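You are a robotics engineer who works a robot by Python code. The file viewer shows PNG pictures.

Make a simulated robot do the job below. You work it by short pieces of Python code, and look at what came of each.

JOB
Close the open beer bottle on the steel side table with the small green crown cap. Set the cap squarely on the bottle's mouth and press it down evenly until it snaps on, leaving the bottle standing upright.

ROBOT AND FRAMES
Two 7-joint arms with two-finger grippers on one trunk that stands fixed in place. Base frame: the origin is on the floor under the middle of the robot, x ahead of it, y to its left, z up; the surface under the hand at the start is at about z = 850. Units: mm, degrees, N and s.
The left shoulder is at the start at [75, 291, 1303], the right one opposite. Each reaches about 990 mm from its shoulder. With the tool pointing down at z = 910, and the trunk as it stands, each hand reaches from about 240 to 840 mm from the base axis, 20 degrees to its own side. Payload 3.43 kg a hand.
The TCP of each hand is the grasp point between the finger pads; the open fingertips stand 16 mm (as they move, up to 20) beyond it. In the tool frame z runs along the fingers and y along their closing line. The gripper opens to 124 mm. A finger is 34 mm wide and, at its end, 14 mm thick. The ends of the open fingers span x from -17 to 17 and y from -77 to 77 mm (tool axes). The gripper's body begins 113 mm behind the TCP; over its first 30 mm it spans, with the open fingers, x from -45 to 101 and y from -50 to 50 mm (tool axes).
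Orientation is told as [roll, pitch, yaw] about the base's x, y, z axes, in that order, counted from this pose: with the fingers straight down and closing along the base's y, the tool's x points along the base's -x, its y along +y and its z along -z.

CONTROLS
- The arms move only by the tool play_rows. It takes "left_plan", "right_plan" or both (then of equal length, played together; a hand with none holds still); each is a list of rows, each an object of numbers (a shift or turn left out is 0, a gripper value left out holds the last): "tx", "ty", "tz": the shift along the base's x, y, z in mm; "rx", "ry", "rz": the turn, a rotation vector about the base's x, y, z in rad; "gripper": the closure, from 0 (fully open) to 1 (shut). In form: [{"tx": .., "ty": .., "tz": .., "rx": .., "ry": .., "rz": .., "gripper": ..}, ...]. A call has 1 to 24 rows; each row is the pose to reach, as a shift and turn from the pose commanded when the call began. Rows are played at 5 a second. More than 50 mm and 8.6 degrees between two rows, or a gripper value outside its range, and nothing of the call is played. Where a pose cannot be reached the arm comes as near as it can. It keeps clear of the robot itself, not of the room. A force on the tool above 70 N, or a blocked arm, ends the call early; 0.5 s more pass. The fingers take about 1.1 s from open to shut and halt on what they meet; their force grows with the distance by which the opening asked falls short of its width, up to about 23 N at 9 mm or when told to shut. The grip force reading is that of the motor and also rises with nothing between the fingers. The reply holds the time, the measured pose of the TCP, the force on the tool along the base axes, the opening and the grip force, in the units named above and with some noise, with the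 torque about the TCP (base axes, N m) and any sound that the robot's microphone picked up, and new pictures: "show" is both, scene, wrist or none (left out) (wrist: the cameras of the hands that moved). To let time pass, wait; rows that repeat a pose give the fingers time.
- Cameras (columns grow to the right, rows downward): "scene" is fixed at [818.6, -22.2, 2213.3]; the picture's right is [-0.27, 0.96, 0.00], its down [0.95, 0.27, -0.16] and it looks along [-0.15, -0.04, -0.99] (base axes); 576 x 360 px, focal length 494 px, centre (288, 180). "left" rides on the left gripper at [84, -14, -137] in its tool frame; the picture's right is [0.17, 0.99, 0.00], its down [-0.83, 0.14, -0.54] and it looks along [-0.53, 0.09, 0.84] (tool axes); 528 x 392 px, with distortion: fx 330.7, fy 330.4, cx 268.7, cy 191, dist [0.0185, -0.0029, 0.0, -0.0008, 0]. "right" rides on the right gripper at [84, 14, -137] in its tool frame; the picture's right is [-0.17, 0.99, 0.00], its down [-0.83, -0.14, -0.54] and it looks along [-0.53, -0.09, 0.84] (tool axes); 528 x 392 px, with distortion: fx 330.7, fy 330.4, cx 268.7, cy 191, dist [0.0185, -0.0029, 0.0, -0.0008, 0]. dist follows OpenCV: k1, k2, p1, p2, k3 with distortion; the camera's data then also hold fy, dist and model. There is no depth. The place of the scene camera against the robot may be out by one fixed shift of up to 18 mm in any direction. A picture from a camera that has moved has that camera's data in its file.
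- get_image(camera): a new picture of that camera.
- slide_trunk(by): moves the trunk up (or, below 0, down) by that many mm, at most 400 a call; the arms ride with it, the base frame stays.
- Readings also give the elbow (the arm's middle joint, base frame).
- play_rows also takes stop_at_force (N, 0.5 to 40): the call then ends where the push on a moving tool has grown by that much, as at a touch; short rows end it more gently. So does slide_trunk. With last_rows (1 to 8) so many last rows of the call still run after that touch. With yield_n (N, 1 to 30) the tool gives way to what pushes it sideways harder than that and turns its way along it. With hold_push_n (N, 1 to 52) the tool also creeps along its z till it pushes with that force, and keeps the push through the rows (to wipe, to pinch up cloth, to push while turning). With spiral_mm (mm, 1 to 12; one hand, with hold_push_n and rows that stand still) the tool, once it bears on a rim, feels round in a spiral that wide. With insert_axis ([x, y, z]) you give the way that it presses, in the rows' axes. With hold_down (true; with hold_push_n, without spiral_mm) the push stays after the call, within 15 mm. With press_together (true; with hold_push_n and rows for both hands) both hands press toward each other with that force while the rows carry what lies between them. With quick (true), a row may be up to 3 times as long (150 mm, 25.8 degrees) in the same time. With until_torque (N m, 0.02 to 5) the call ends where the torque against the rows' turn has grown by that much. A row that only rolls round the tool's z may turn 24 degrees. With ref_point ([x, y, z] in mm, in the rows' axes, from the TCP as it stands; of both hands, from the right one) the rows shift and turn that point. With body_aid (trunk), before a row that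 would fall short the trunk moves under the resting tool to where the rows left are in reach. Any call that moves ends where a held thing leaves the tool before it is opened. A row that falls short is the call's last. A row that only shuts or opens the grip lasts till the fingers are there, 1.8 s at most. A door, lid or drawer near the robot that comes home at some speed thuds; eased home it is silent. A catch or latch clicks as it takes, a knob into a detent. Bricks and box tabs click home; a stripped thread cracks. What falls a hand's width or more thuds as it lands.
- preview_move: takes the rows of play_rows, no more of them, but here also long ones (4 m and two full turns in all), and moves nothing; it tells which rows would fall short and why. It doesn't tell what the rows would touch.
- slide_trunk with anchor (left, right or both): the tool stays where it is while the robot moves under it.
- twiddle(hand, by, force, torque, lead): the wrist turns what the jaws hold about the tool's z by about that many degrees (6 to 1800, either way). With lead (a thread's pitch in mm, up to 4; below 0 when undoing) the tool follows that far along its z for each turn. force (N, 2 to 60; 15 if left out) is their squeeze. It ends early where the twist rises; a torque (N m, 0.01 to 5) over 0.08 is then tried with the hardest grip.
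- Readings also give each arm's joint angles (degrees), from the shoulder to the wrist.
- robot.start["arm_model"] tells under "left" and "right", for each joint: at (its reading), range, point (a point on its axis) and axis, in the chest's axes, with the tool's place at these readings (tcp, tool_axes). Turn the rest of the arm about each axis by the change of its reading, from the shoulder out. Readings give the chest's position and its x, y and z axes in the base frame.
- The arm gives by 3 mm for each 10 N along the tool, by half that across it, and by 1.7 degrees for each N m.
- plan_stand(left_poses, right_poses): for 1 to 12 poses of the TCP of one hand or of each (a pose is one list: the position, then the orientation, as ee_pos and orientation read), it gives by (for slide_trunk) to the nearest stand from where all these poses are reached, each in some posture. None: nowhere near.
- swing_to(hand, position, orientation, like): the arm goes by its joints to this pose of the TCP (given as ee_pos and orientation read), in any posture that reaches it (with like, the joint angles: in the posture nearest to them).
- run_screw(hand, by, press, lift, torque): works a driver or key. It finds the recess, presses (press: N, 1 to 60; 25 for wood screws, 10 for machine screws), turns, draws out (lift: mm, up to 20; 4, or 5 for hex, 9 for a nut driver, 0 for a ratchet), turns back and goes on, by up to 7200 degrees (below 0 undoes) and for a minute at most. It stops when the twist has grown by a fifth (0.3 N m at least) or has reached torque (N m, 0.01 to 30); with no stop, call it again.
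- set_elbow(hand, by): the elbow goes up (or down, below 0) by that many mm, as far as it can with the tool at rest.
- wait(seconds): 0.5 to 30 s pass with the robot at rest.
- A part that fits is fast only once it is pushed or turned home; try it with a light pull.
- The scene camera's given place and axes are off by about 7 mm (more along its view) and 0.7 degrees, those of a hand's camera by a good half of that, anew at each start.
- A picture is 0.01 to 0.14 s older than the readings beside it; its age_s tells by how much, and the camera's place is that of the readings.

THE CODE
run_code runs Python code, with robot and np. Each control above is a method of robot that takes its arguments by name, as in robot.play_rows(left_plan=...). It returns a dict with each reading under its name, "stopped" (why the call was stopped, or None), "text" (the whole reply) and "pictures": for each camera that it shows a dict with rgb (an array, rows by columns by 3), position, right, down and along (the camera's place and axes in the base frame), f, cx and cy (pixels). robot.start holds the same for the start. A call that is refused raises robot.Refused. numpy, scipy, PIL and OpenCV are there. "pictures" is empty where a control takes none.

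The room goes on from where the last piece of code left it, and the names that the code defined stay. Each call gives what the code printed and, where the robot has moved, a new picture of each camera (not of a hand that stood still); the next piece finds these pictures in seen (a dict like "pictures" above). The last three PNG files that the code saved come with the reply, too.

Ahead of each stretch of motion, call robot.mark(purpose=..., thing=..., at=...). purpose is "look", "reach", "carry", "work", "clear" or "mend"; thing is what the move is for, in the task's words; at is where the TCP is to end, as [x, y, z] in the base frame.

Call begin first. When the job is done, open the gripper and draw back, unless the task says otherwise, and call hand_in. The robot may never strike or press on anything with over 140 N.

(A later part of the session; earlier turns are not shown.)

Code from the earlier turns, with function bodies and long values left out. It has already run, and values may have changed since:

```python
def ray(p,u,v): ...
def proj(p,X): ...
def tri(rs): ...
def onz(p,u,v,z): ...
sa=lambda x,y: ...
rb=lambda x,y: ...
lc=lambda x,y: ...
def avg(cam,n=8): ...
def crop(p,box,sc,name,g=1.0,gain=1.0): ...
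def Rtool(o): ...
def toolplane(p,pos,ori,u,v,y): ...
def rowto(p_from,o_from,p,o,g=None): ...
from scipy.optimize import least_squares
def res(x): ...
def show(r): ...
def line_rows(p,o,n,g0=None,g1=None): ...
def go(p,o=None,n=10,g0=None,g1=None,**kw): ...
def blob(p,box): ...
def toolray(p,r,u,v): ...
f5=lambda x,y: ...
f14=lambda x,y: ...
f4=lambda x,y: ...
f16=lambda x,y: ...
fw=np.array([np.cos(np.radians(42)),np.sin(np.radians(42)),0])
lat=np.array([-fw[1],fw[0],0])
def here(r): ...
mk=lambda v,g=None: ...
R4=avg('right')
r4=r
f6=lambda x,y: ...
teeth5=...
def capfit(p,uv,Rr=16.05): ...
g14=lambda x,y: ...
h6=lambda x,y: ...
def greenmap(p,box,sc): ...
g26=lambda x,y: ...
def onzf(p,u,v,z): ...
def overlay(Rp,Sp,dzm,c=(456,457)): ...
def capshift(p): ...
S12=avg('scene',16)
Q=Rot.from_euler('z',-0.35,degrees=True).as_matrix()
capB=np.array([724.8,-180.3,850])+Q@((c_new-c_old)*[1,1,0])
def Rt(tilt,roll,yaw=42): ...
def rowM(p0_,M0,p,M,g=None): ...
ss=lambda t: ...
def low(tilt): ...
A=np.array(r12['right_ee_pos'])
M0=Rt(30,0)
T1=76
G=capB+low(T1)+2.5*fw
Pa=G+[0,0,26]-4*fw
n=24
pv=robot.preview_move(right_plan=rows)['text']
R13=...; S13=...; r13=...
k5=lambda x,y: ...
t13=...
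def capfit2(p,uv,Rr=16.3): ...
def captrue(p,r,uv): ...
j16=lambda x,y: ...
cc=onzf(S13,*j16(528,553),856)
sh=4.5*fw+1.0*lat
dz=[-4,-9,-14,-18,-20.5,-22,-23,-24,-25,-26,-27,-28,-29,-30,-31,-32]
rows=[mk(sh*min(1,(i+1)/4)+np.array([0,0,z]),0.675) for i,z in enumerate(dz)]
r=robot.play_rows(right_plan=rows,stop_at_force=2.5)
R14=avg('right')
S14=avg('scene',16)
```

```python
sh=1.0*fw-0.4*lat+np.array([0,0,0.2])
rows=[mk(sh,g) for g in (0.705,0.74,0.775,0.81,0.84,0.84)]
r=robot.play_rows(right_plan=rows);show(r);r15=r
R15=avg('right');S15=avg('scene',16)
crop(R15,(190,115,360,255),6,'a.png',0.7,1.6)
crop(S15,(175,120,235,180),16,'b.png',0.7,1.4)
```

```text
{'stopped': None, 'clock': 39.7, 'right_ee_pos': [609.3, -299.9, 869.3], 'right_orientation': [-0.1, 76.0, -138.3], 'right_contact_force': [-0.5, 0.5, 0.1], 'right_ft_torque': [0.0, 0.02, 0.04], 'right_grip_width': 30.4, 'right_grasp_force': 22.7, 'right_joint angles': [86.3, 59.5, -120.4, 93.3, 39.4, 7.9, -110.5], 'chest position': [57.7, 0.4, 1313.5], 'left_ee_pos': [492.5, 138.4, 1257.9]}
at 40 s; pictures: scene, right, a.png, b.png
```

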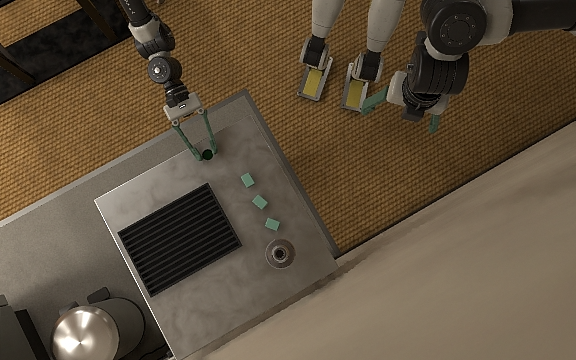

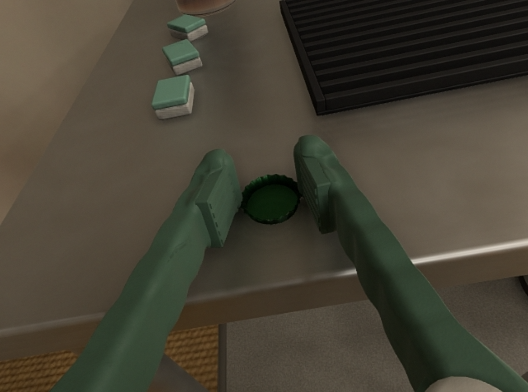

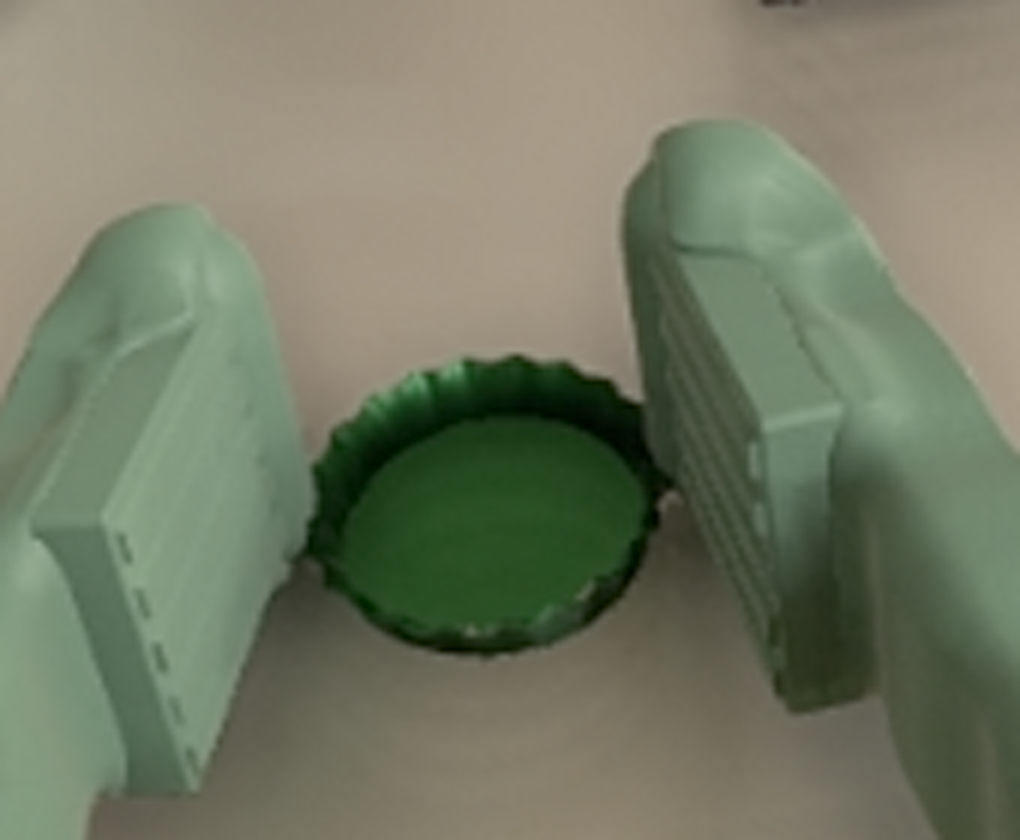

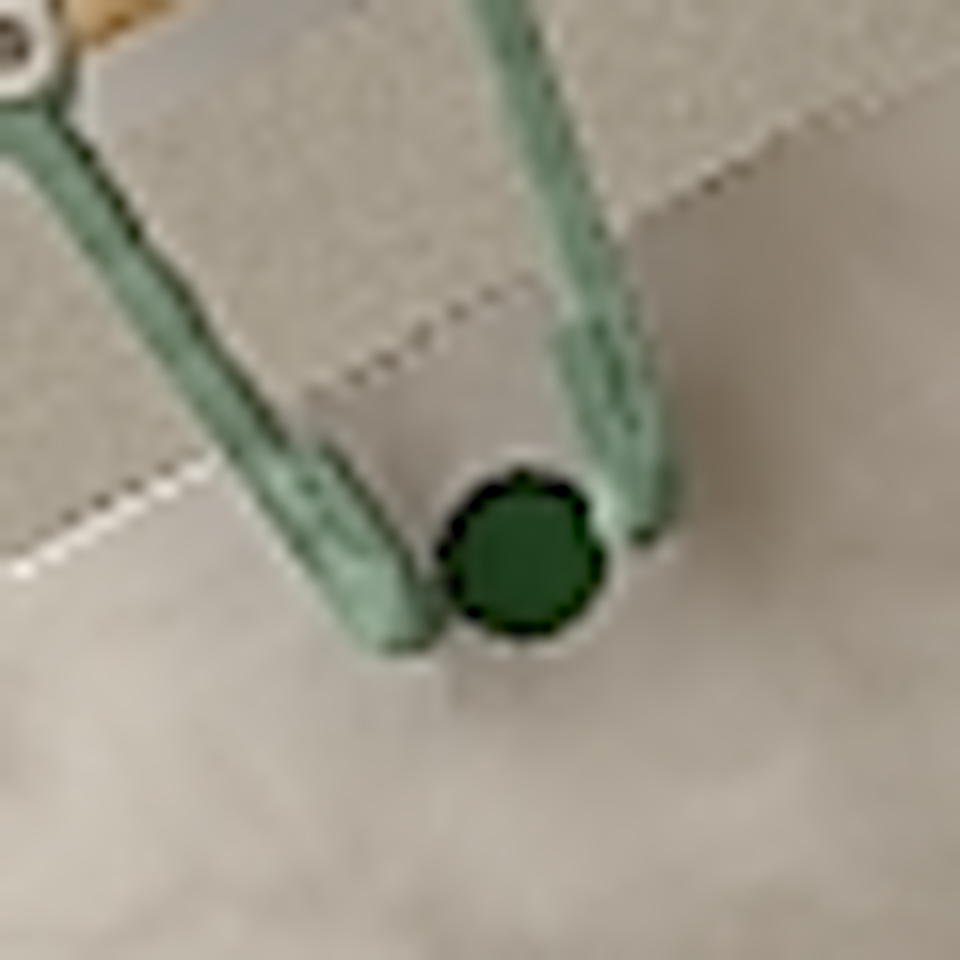

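```python
A=np.array(r15['right_ee_pos']);M0=Rt(76,-179.9);T2=54
B=np.array([612,-240,850+low(T2)[2]+2.5])
robot.mark(purpose='mend',thing='small green crown cap',at=[float(v) for v in B.round()])
rows=[];n=23
for i in range(1,n+1):
    t=i/n;c=ss((t-0.05)/0.85);a=ss((t-0.05)/0.8)
    h=40*ss(t/0.28)*(1-ss((t-0.68)/0.32))
    rows.append(rowM(A,M0,A+(B-A)*a+[0,0,h],Rt(76+(T2-76)*c,-179.9*(1-c))))
rows.append(rows[-1])
pv=robot.preview_move(right_plan=rows)['text'];print(pv)
if 'every' in pv:
    r=robot.play_rows(right_plan=rows,quick=True);show(r);r16=r;print(B,r.get('heard'))
    R16=avg('right');S16=avg('scene',16);L16=avg('left')
    crop(R16,(190,115,360,255),6,'a.png',0.7,1.6)
    crop(L16,(0,30,120,170),7,'b.png',0.7,1.4)
```

```text
every row is in reach
{'stopped': None, 'clock': 44.6, 'right_ee_pos': [611.8, -240.5, 875.3], 'right_orientation': [0.0, -54.0, 42.1], 'right_contact_force': [-0.2, 0.2, 0.7], 'right_ft_torque': [0.0, -0.01, -0.01], 'right_grip_width': 30.4, 'right_grasp_force': 22.2, 'right_joint angles': [88.6, 60.1, -99.5, 107.3, -4.3, -13.4, 71.4], 'chest position': [56.2, 0.7, 1314.2], 'left_ee_pos': [492.6, 138.4, 1258.0]}
[ 612.         -240.          876.02498272] None
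at 45 s; pictures: scene, right, a.png, b.png
```

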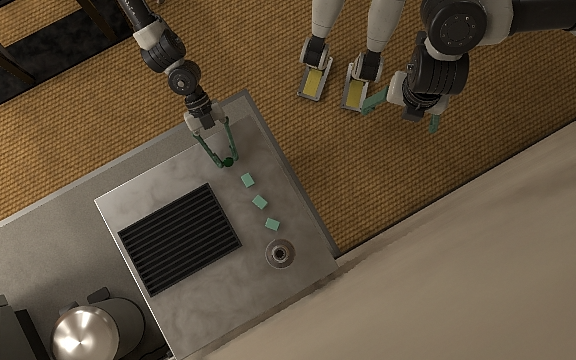

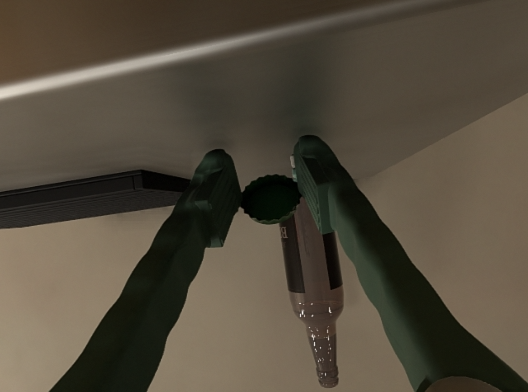

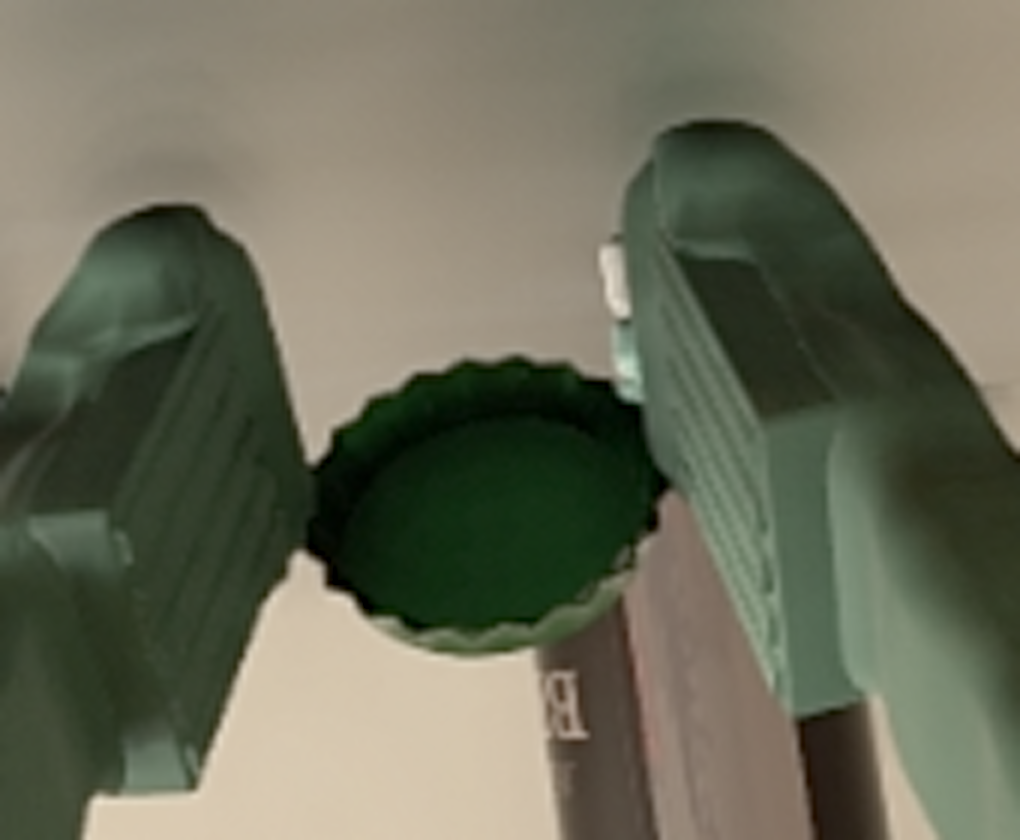

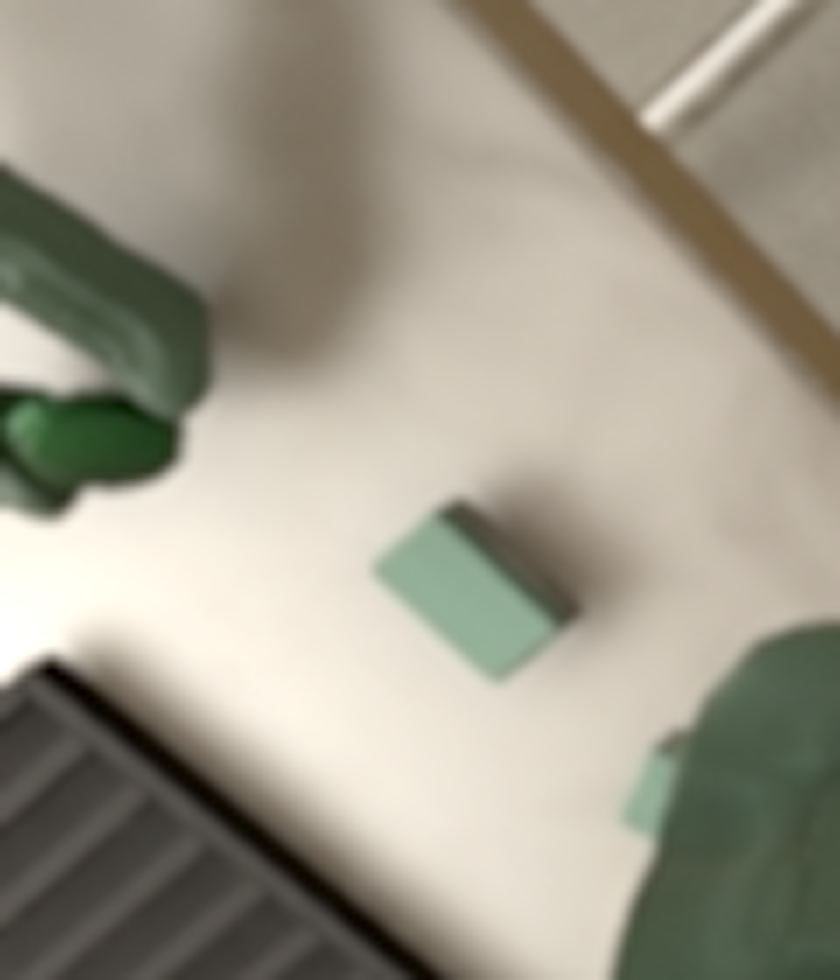

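```python
u=np.array([0,0,-1.2])
r=robot.play_rows(right_plan=[mk(u,0.785),mk(u,0.70),mk(u,0.63),mk(u,0.63),mk(u,0.63),mk(u,0.63)]);show(r);r17=r;print(r.get('heard'))
R17=avg('right');S17=avg('scene',16);L17=avg('left')
crop(R17,(180,90,360,230),6,'a.png',0.7,1.6)
crop(S17,(198,130,258,190),16,'b.png',0.7,1.4)
```

```text
{'stopped': None, 'clock': 46.5, 'right_ee_pos': [611.4, -239.3, 873.7], 'right_orientation': [0.0, -54.0, 42.1], 'right_contact_force': [-0.1, 0.3, -0.3], 'right_ft_torque': [0.0, -0.02, -0.02], 'right_grip_width': 46.2, 'right_grasp_force': 0.1, 'right_joint angles': [88.4, 60.0, -99.5, 107.2, -4.2, -13.4, 71.3], 'chest position': [56.2, 0.7, 1314.2], 'left_ee_pos': [492.6, 138.3, 1258.0]}
None
at 47 s; pictures: scene, right, a.png, b.png
```

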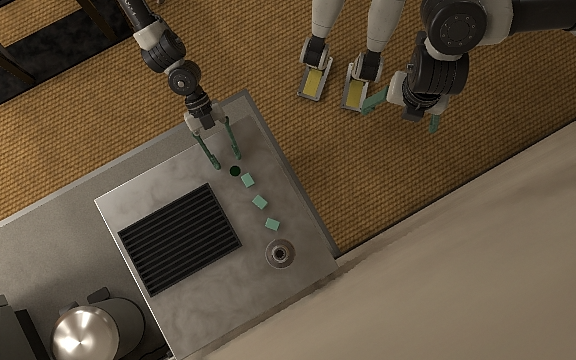

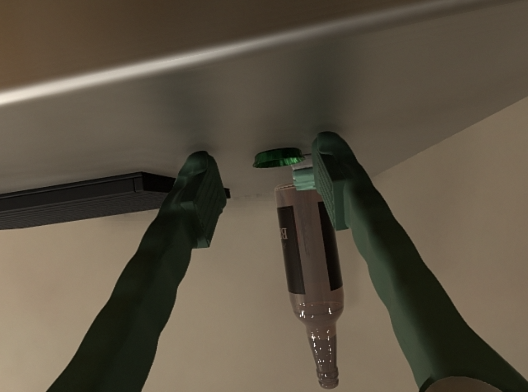

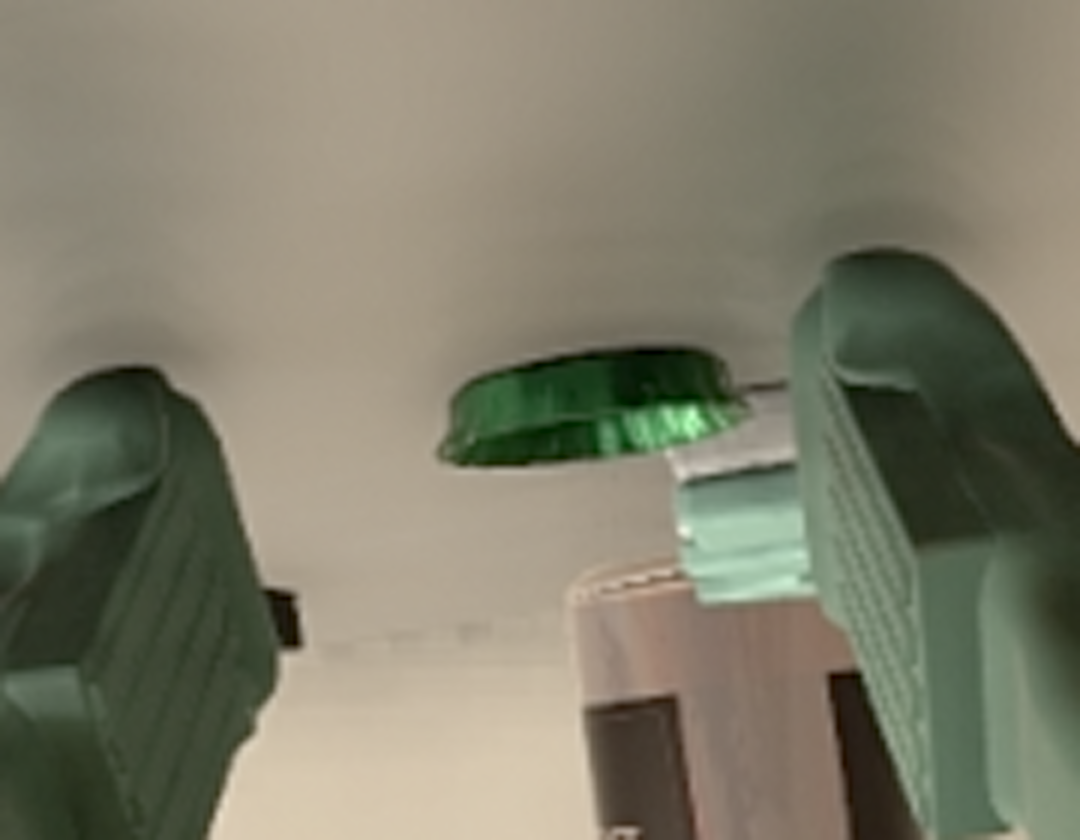

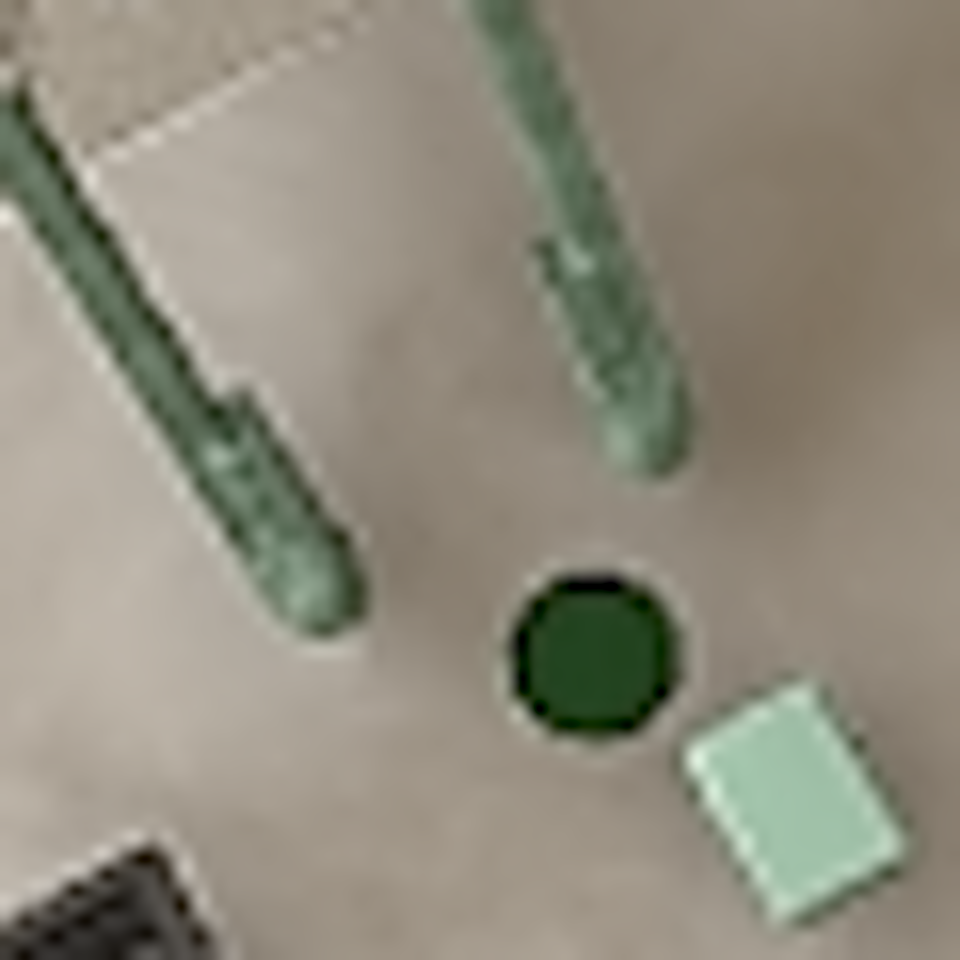

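```python
S17b=avg('scene',16)
m16=lambda x,y:(198+x/16-.5,130+y/16-.5)
print(blob(S17,(226,162,243,180))[0],blob(S17b,(226,162,243,180))[0],m16(595,657),blob(S12,(198,146,218,164))[0])
cC=onzf(S17b,*blob(S17b,(226,162,243,180))[0],856);cB=onzf(S12,*blob(S12,(198,146,218,164))[0],856)
capC=np.array([614.7,-293.3,850])+Q@((cC-cB)*[1,1,0]);print(capC,(capC-r17['right_ee_pos'])@fw,(capC-r17['right_ee_pos'])@lat)
A=np.array(r17['right_ee_pos']);M0=Rt(54,0)
mouth=np.array([822.,-23,1117])
for T1 in (54,60,64):
    G=capC+low(T1)+2*fw
    up=np.array([0,0,1.]);H=mouth-low(T1)*[-1,-1,1]+[0,0,45]
    rows=[rowM(A,M0,G,Rt(T1,0))]+[rowM(A,M0,G*(1-t)+(H-60*fw)*t,Rt(T1+(180-2*T1)*t*t,-179.9*t)) for t in np.linspace(.125,1,8)]+[rowM(A,M0,H,Rt(180-T1,-179.9)),rowM(A,M0,H-50*up,Rt(180-T1,-179.9))]
    rows+=[rowM(A,M0,mouth+60*up-10*fw,Rt(t,-179.9)) for t in (100,75,50,30)]+[rowM(A,M0,mouth+40*up+3*fw,Rt(30,-179.9)),rowM(A,M0,mouth-20*up+5*fw,Rt(30,-179.9))]
    print(T1,G.round(),H.round(),robot.preview_move(right_plan=rows)['text'][:400])
```

```text
(234.67762280547495, 170.56175994314017) (234.6789936816489, 170.55897799571935) (234.6875, 170.5625) (207.54854509579553, 154.10396862072)
[ 639.17664282 -206.73430059  850.        ] 42.432774572664144 5.614829147873497
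54 [ 637. -209.  874.] [ 818.  -26. 1138.] every row is in reach
60 [ 635. -210.  873.] [ 817.  -28. 1139.] every row is in reach
64 [ 635. -211.  872.] [ 816.  -29. 1140.] every row is in reach
at 47 s; pictures: scene
```

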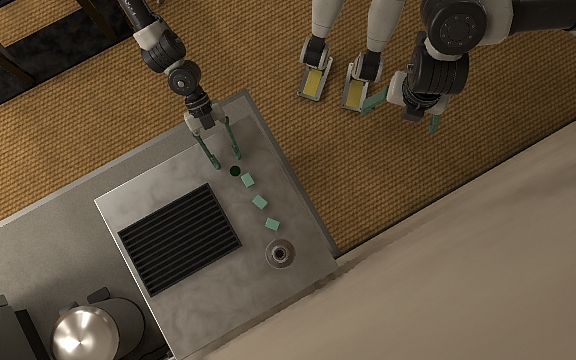

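```python
T1=58
D=40.7*fw+5.8*lat
robot.mark(purpose='mend',thing='small green crown cap',at=[float(v) for v in (A+D).round()])
rows=[]
for i in range(1,8):
    t=i/7;rows.append(rowM(A,M0,A+40.7*fw*ss(t)+5.8*lat*ss(t*2)+[0,0,1.5*t+2.5*np.sin(np.pi*t)],Rt(54+(T1-54)*ss(t),0)))
for z in (0.5,-0.5,-1.5,-2.5,-3.5,-4.5,-5.5,-6.5): rows.append(rowM(A,M0,A+D+[0,0,z],Rt(T1,0),0.675))
r=robot.play_rows(right_plan=rows,stop_at_force=2.5);show(r);r18=r
R18=avg('right');S18=avg('scene',16)
crop(R18,(180,90,360,230),6,'a.png',0.7,1.6)
crop(S18,(198,130,258,190),16,'b.png',0.7,1.4)
```

```text
{'stopped': "stopped in row 14 (right hand): the force on the tool changed by as much as was asked; the commanded pose now lies on the row's line, as far along as the tool got", 'clock': 50.3, 'right_ee_pos': [637.7, -207.8, 872.3], 'right_orientation': [0.3, -58.1, 41.8], 'right_contact_force': [0.2, 0.7, 0.8], 'right_ft_torque': [-0.02, -0.02, 0.01], 'right_grip_width': 40.2, 'right_grasp_force': 0.1, 'right_joint angles': [85.9, 54.9, -97.6, 102.6, -0.1, -12.5, 69.9], 'chest position': [56.0, 0.8, 1314.1], 'left_ee_pos': [492.4, 138.4, 1257.9]}
at 50 s; pictures: scene, right, a.png, b.png
```

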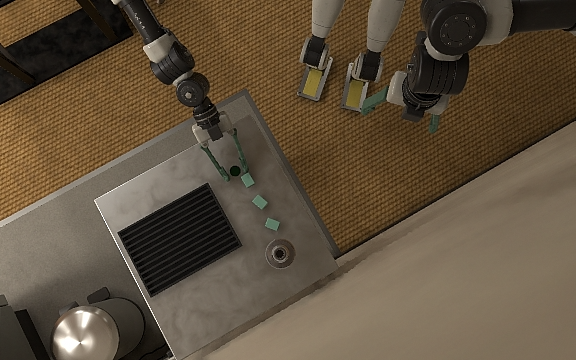

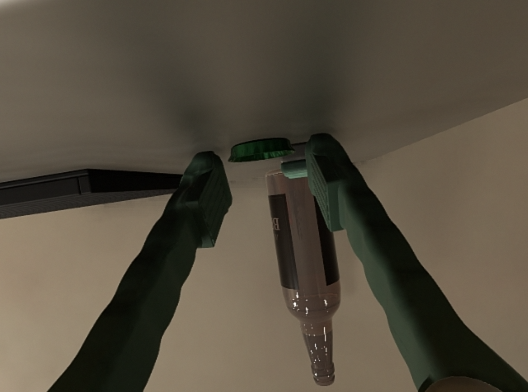

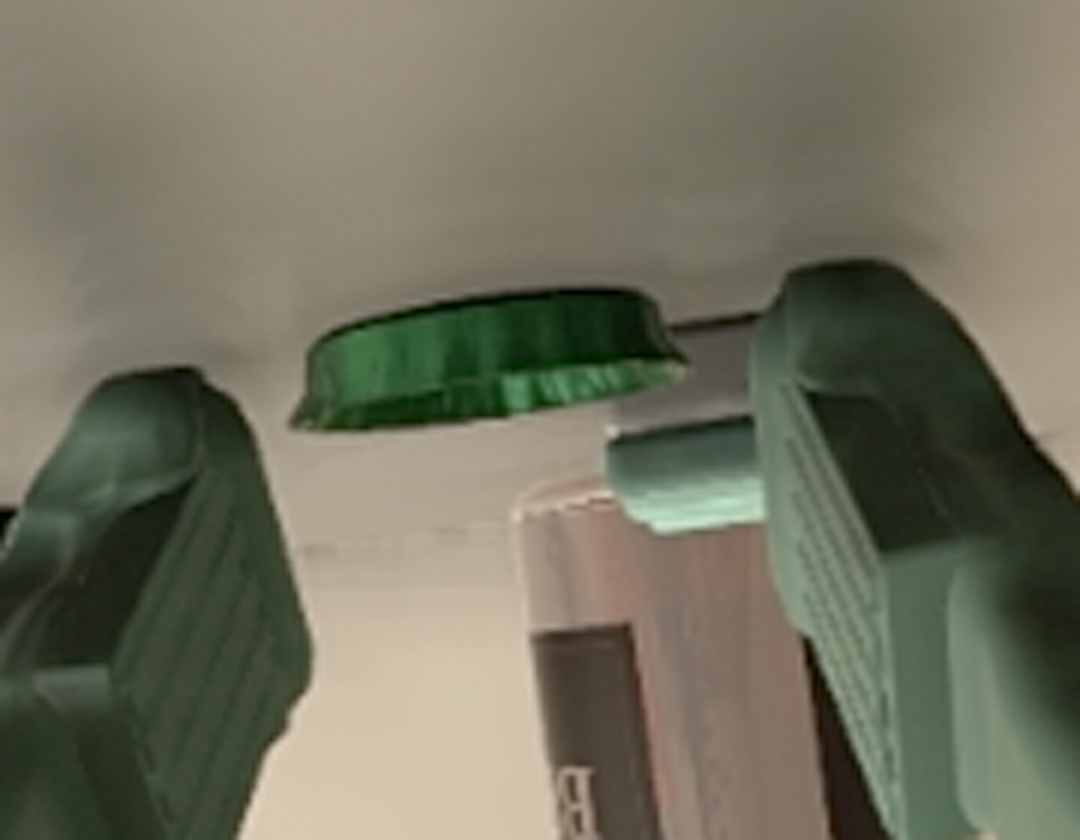

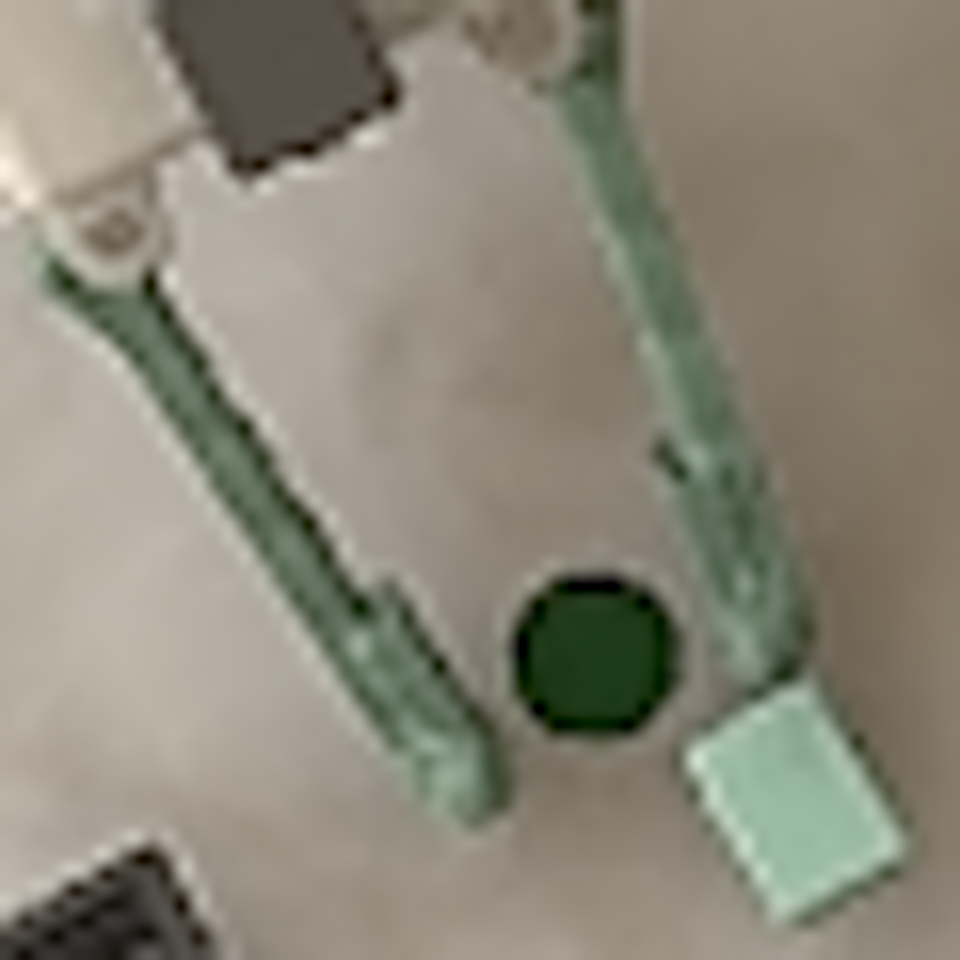

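```python
sh=np.array([0,0,0.2])
r=robot.play_rows(right_plan=[mk(sh,g) for g in (0.705,0.74,0.775,0.81,0.845,0.845)]);show(r);r19=r
R19=avg('right');S19=avg('scene',16)
crop(R19,(200,105,330,205),8,'a.png',0.7,1.8)
crop(S19,(198,130,258,190),16,'b.png',0.7,1.4)
```

```text
{'stopped': None, 'clock': 51.6, 'right_ee_pos': [637.7, -207.9, 872.2], 'right_orientation': [0.3, -58.0, 41.9], 'right_contact_force': [0.5, -0.3, 0.1], 'right_ft_torque': [-0.01, 0.0, 0.02], 'right_grip_width': 19.0, 'right_grasp_force': 0.0, 'right_joint angles': [85.9, 54.9, -97.6, 102.6, -0.1, -12.6, 69.9], 'chest position': [56.2, 0.7, 1314.2], 'left_ee_pos': [492.6, 138.3, 1258.0]}
at 52 s; pictures: scene, right, a.png, b.png
```

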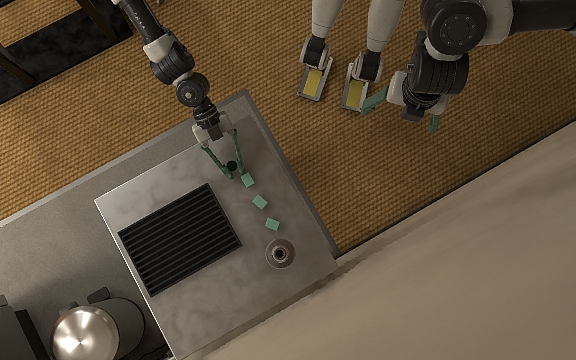

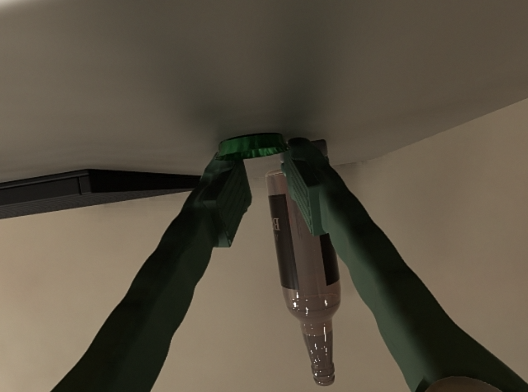

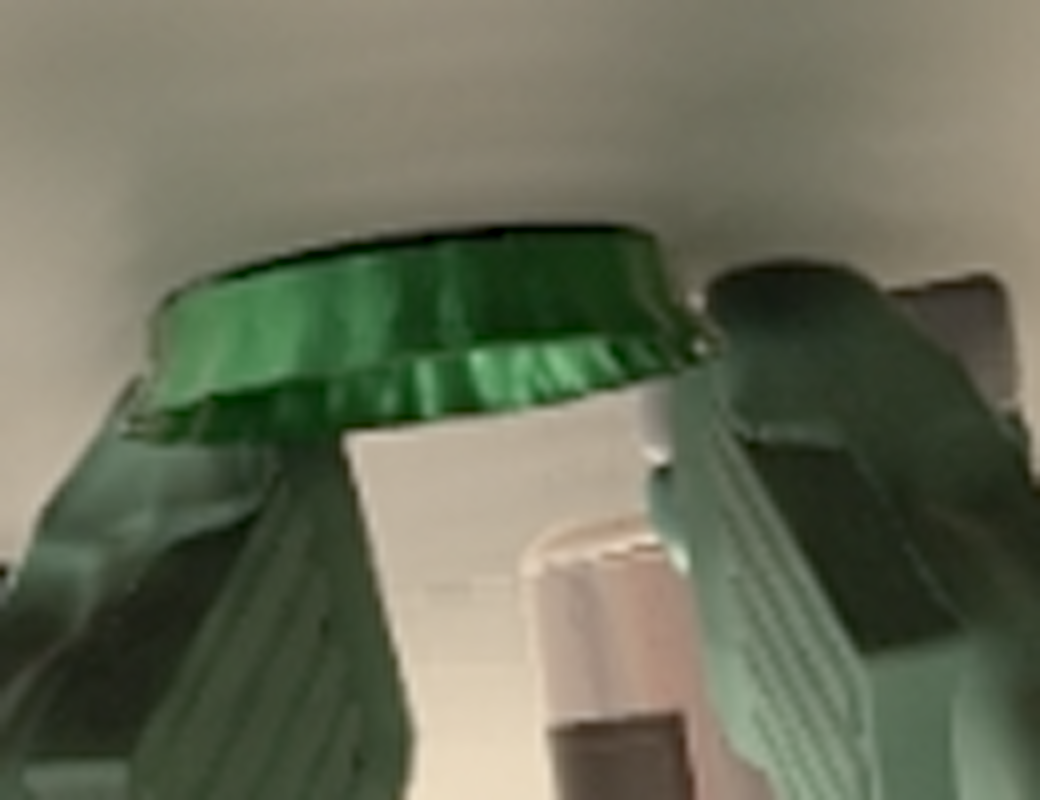

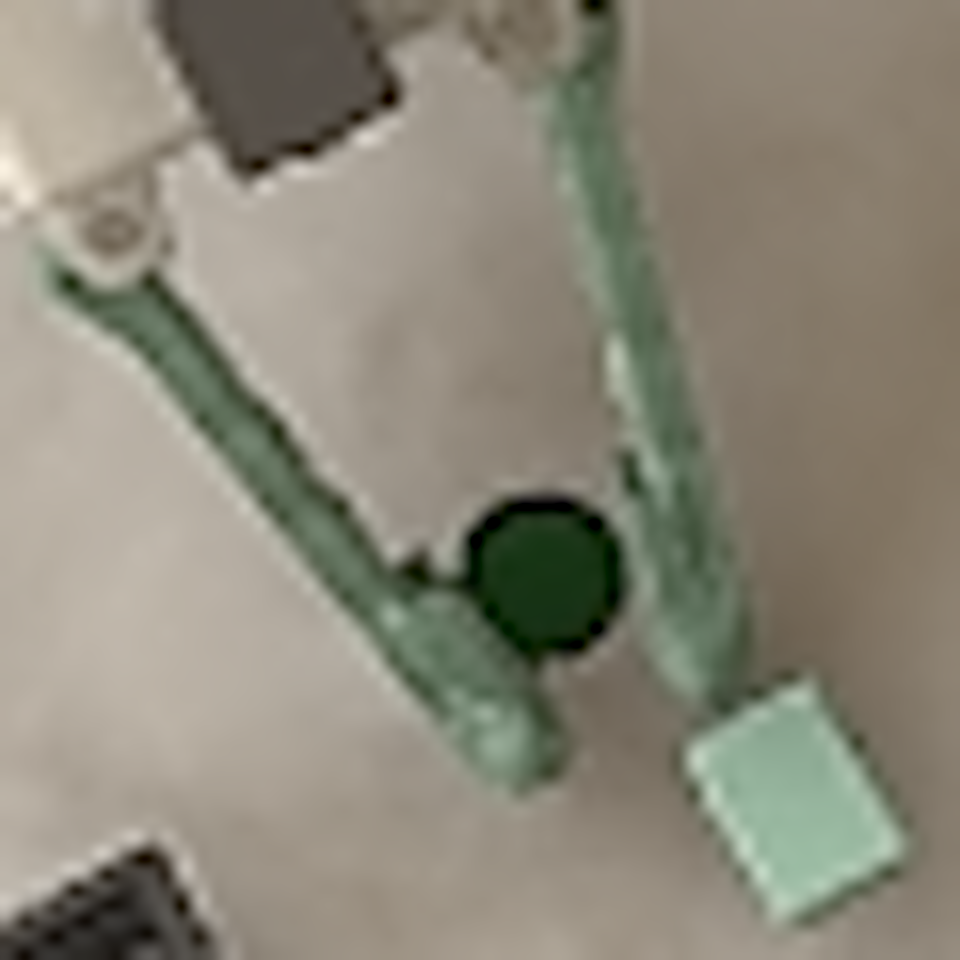

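```python
D=-20.2*fw-2.1*lat
robot.mark(purpose='mend',thing='small green crown cap',at=[float(v) for v in (np.array(r19['right_ee_pos'])+D).round()])
rows=[mk([0,0,1],0.675)]+[mk(D*a+np.array([0,0,z]),0.675) for a,z in ((0.05,1.5),(.3,1.5),(.65,1.5),(.92,1),(1,0),(1,0))]
r=robot.play_rows(right_plan=rows);show(r);r20=r
R20=avg('right');S20=avg('scene',16)
crop(R20,(200,105,330,205),8,'a.png',0.6,2.2)
crop(S20,(198,130,258,190),16,'b.png',0.7,1.4)
```

```text
{'stopped': None, 'clock': 53.1, 'right_ee_pos': [623.6, -222.2, 872.2], 'right_orientation': [0.3, -58.1, 42.0], 'right_contact_force': [-0.2, -0.6, 0.7], 'right_ft_torque': [-0.01, 0.0, -0.02], 'right_grip_width': 39.5, 'right_grasp_force': 0.0, 'right_joint angles': [84.9, 57.6, -97.6, 104.5, 0.8, -11.9, 68.8], 'chest position': [56.2, 0.7, 1314.2], 'left_ee_pos': [492.6, 138.3, 1258.0]}
at 53 s; pictures: scene, right, a.png, b.png
```

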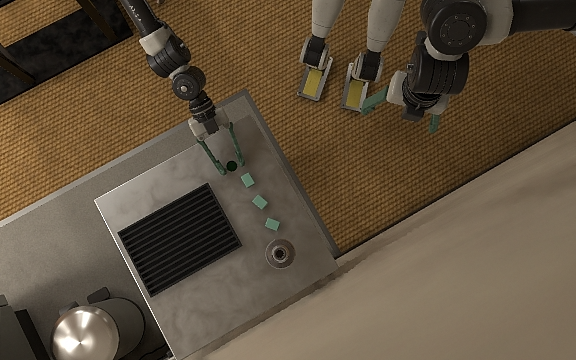

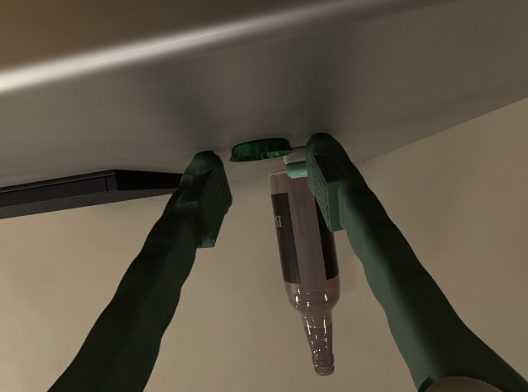

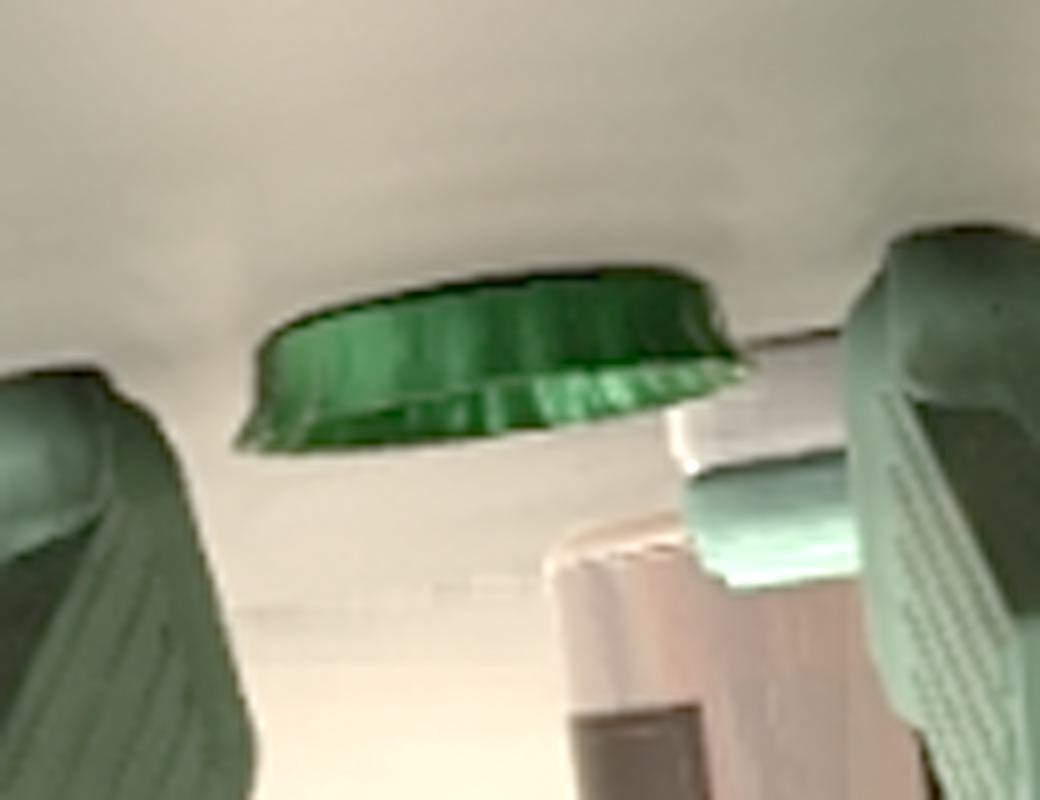

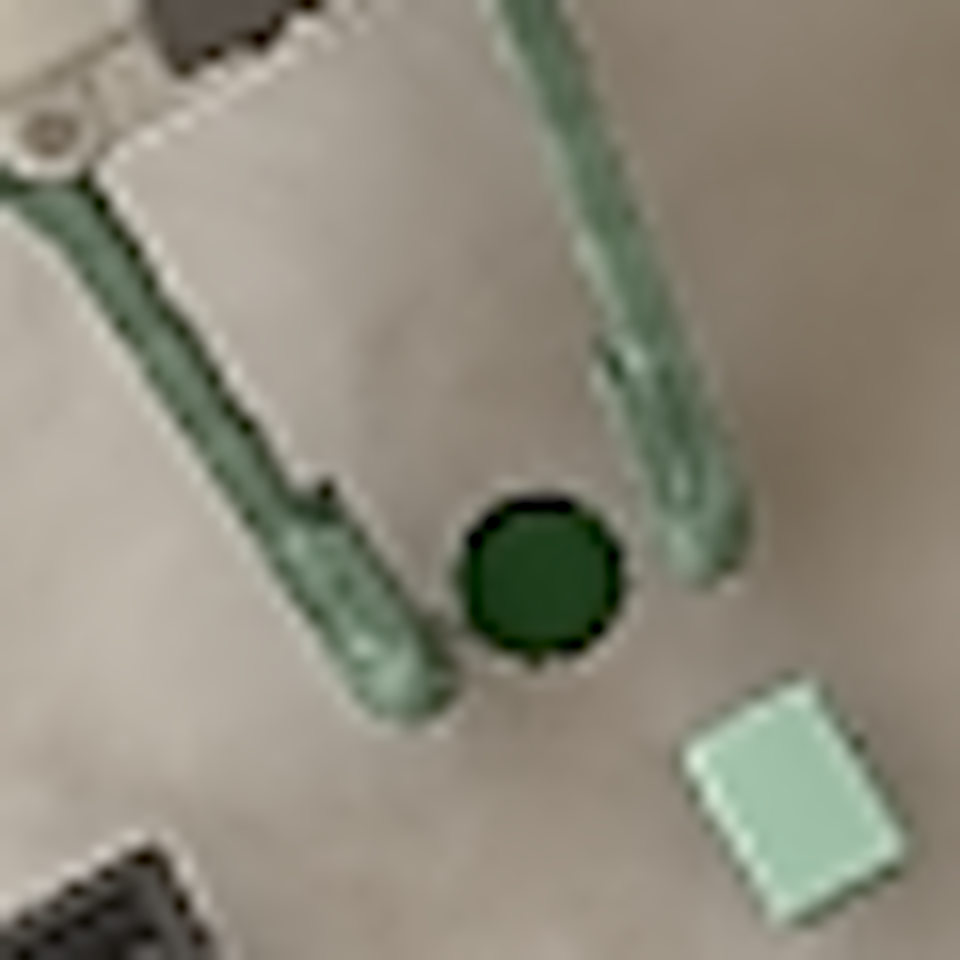

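```python
r=robot.play_rows(right_plan=[mk([0,0,0],g) for g in (0.712,0.748,0.782,0.782,0.782)]);show(r);r21=r
R21=avg('right');S21=avg('scene',16)
crop(R21,(200,105,330,205),8,'a.png',0.6,2.2)
crop(S21,(198,130,258,190),16,'b.png',0.7,1.4)
```

```text
{'stopped': None, 'clock': 54.9, 'right_ee_pos': [623.8, -222.3, 872.2], 'right_orientation': [0.3, -58.1, 42.0], 'right_contact_force': [-1.2, -0.4, -0.6], 'right_ft_torque': [-0.01, 0.03, 0.02], 'right_grip_width': 30.7, 'right_grasp_force': 6.4, 'right_joint angles': [84.9, 57.6, -97.6, 104.5, 0.8, -11.8, 68.8], 'chest position': [56.2, 0.7, 1314.2], 'left_ee_pos': [492.6, 138.3, 1258.0]}
at 55 s; pictures: scene, right, a.png, b.png
```

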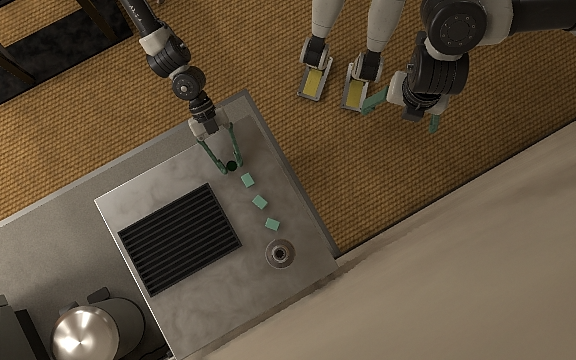

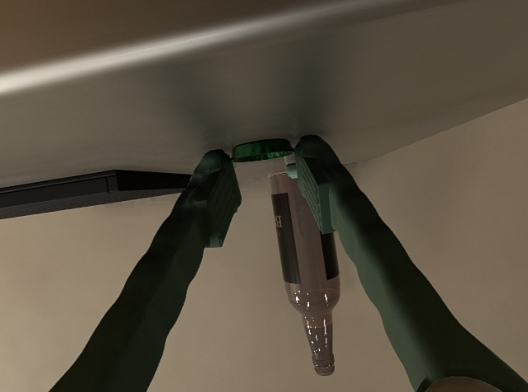

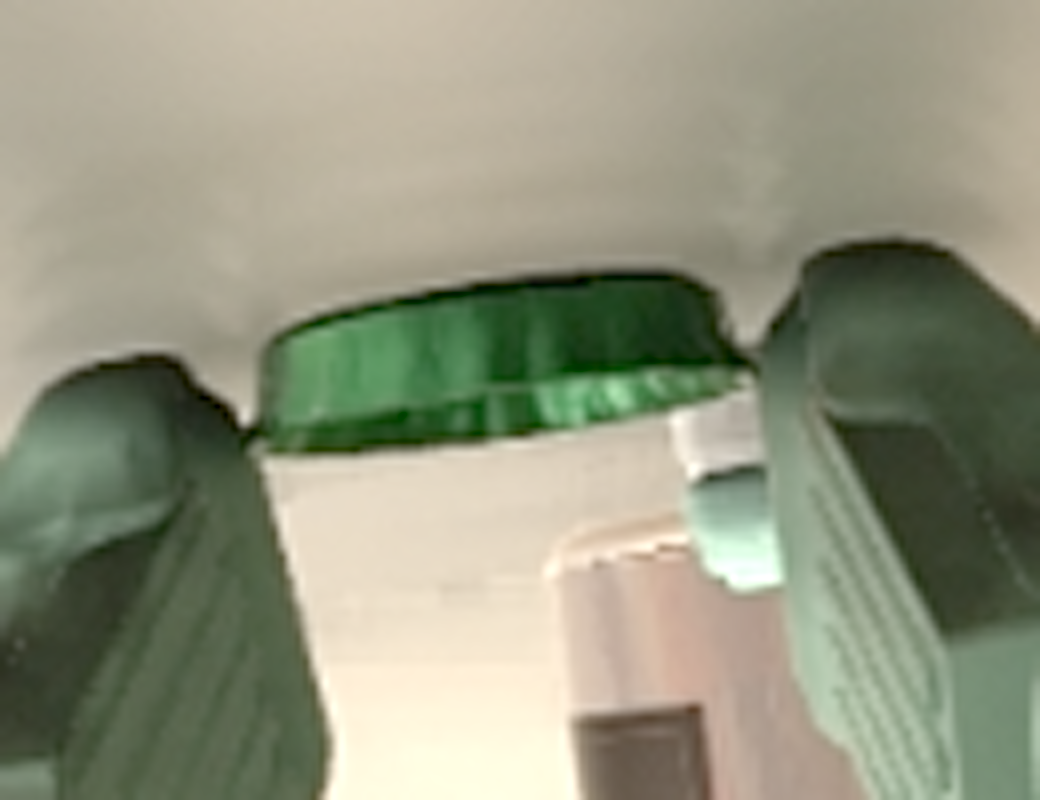

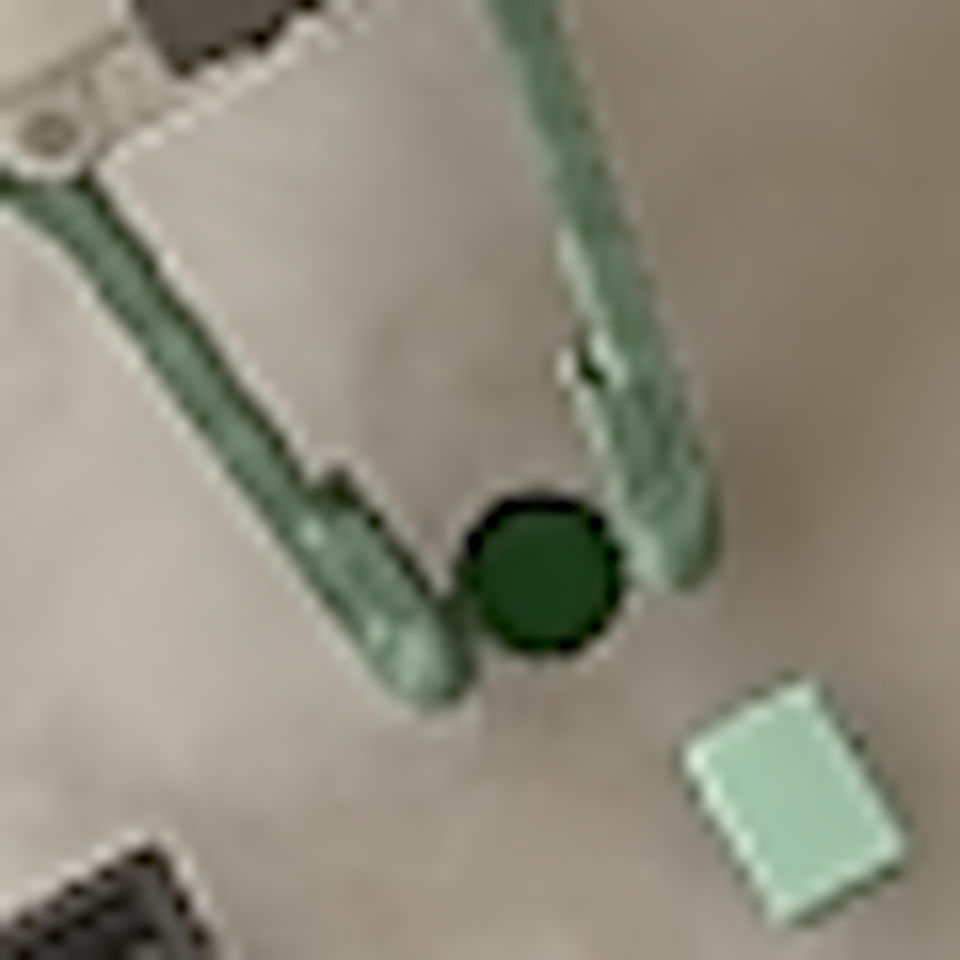

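```python
A=np.array(r21['right_ee_pos']);M0=Rt(58,0)
robot.mark(purpose='mend',thing='small green crown cap',at=[818,-28,1097])
B=np.array([665,-180,1000.])
rows=[];n=22
for i in range(1,n+1):
    t=i/n;c=ss((t-0.08)/0.92);a=ss((t-0.3)/0.7)
    h=45*ss(t/0.3)
    rows.append(rowM(A,M0,A+(B-A-[0,0,45])*a+[0,0,h],Rt(58+(88-58)*a,-179.9*c)))
pv=robot.preview_move(right_plan=rows)['text'];print(pv)
if 'every' in pv:
    r=robot.play_rows(right_plan=rows,quick=True);show(r);r22=r;print(B,r.get('heard'))
    if not r['stopped'] and r['right_grip_width']>29:
        A=np.array(r['right_ee_pos']);M0=Rt(88,-179.9);B=np.array([818,-27.7,1150]);rows=[];n=14
        for i in range(1,n+1):
            t=i/n;a=ss((t-0.05)/0.95);b=ss(t/0.7)
            rows.append(rowM(A,M0,A+(B-A)*[a,a,b],Rt(88+34*ss(t/0.8),-179.9)))
        rows.append(rows[-1])
        pv=robot.preview_move(right_plan=rows)['text'];print(pv)
        if 'every' in pv:
            robot.mark(purpose='carry',thing='small green crown cap',at=[818,-28,1097])
            r=robot.play_rows(right_plan=rows);show(r);r23=r;print(r.get('heard'),r['right_elbow'])
    R23=avg('right');S23=avg('scene',16)
    crop(R23,(190,110,370,310),5,'a.png',0.7,1.8)
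    crop(S23,(262,235,298,271),26,'b.png',0.8,1.6)
```

```text
every row is in reach
{'stopped': None, 'clock': 59.8, 'right_ee_pos': [665.0, -181.2, 999.9], 'right_orientation': [-9.2, 88.0, -147.4], 'right_contact_force': [-0.3, -0.7, -0.4], 'right_ft_torque': [-0.01, 0.02, 0.03], 'right_grip_width': 30.3, 'right_grasp_force': 6.1, 'right_joint angles': [93.0, 51.9, -115.0, 102.0, 40.3, -3.8, -112.0], 'chest position': [56.2, 0.8, 1314.3], 'left_ee_pos': [492.6, 138.4, 1257.9]}
[ 665. -180. 1000.] None
every row is in reach
{'stopped': None, 'clock': 62.8, 'right_ee_pos': [819.2, -26.2, 1151.7], 'right_orientation': [-179.9, 57.8, 42.1], 'right_contact_force': [-0.2, 0.0, -0.2], 'right_ft_torque': [0.01, 0.02, -0.01], 'right_grip_width': 30.3, 'right_grasp_force': 5.8, 'right_joint angles': [86.5, 12.1, -94.2, 50.1, 57.5, 13.7, -99.8], 'chest position': [57.0, -0.8, 1315.7], 'left_ee_pos': [492.7, 138.4, 1257.9]}
None [403.5, -342.3, 1112.6]
at 63 s; pictures: scene, right, a.png, b.png
```

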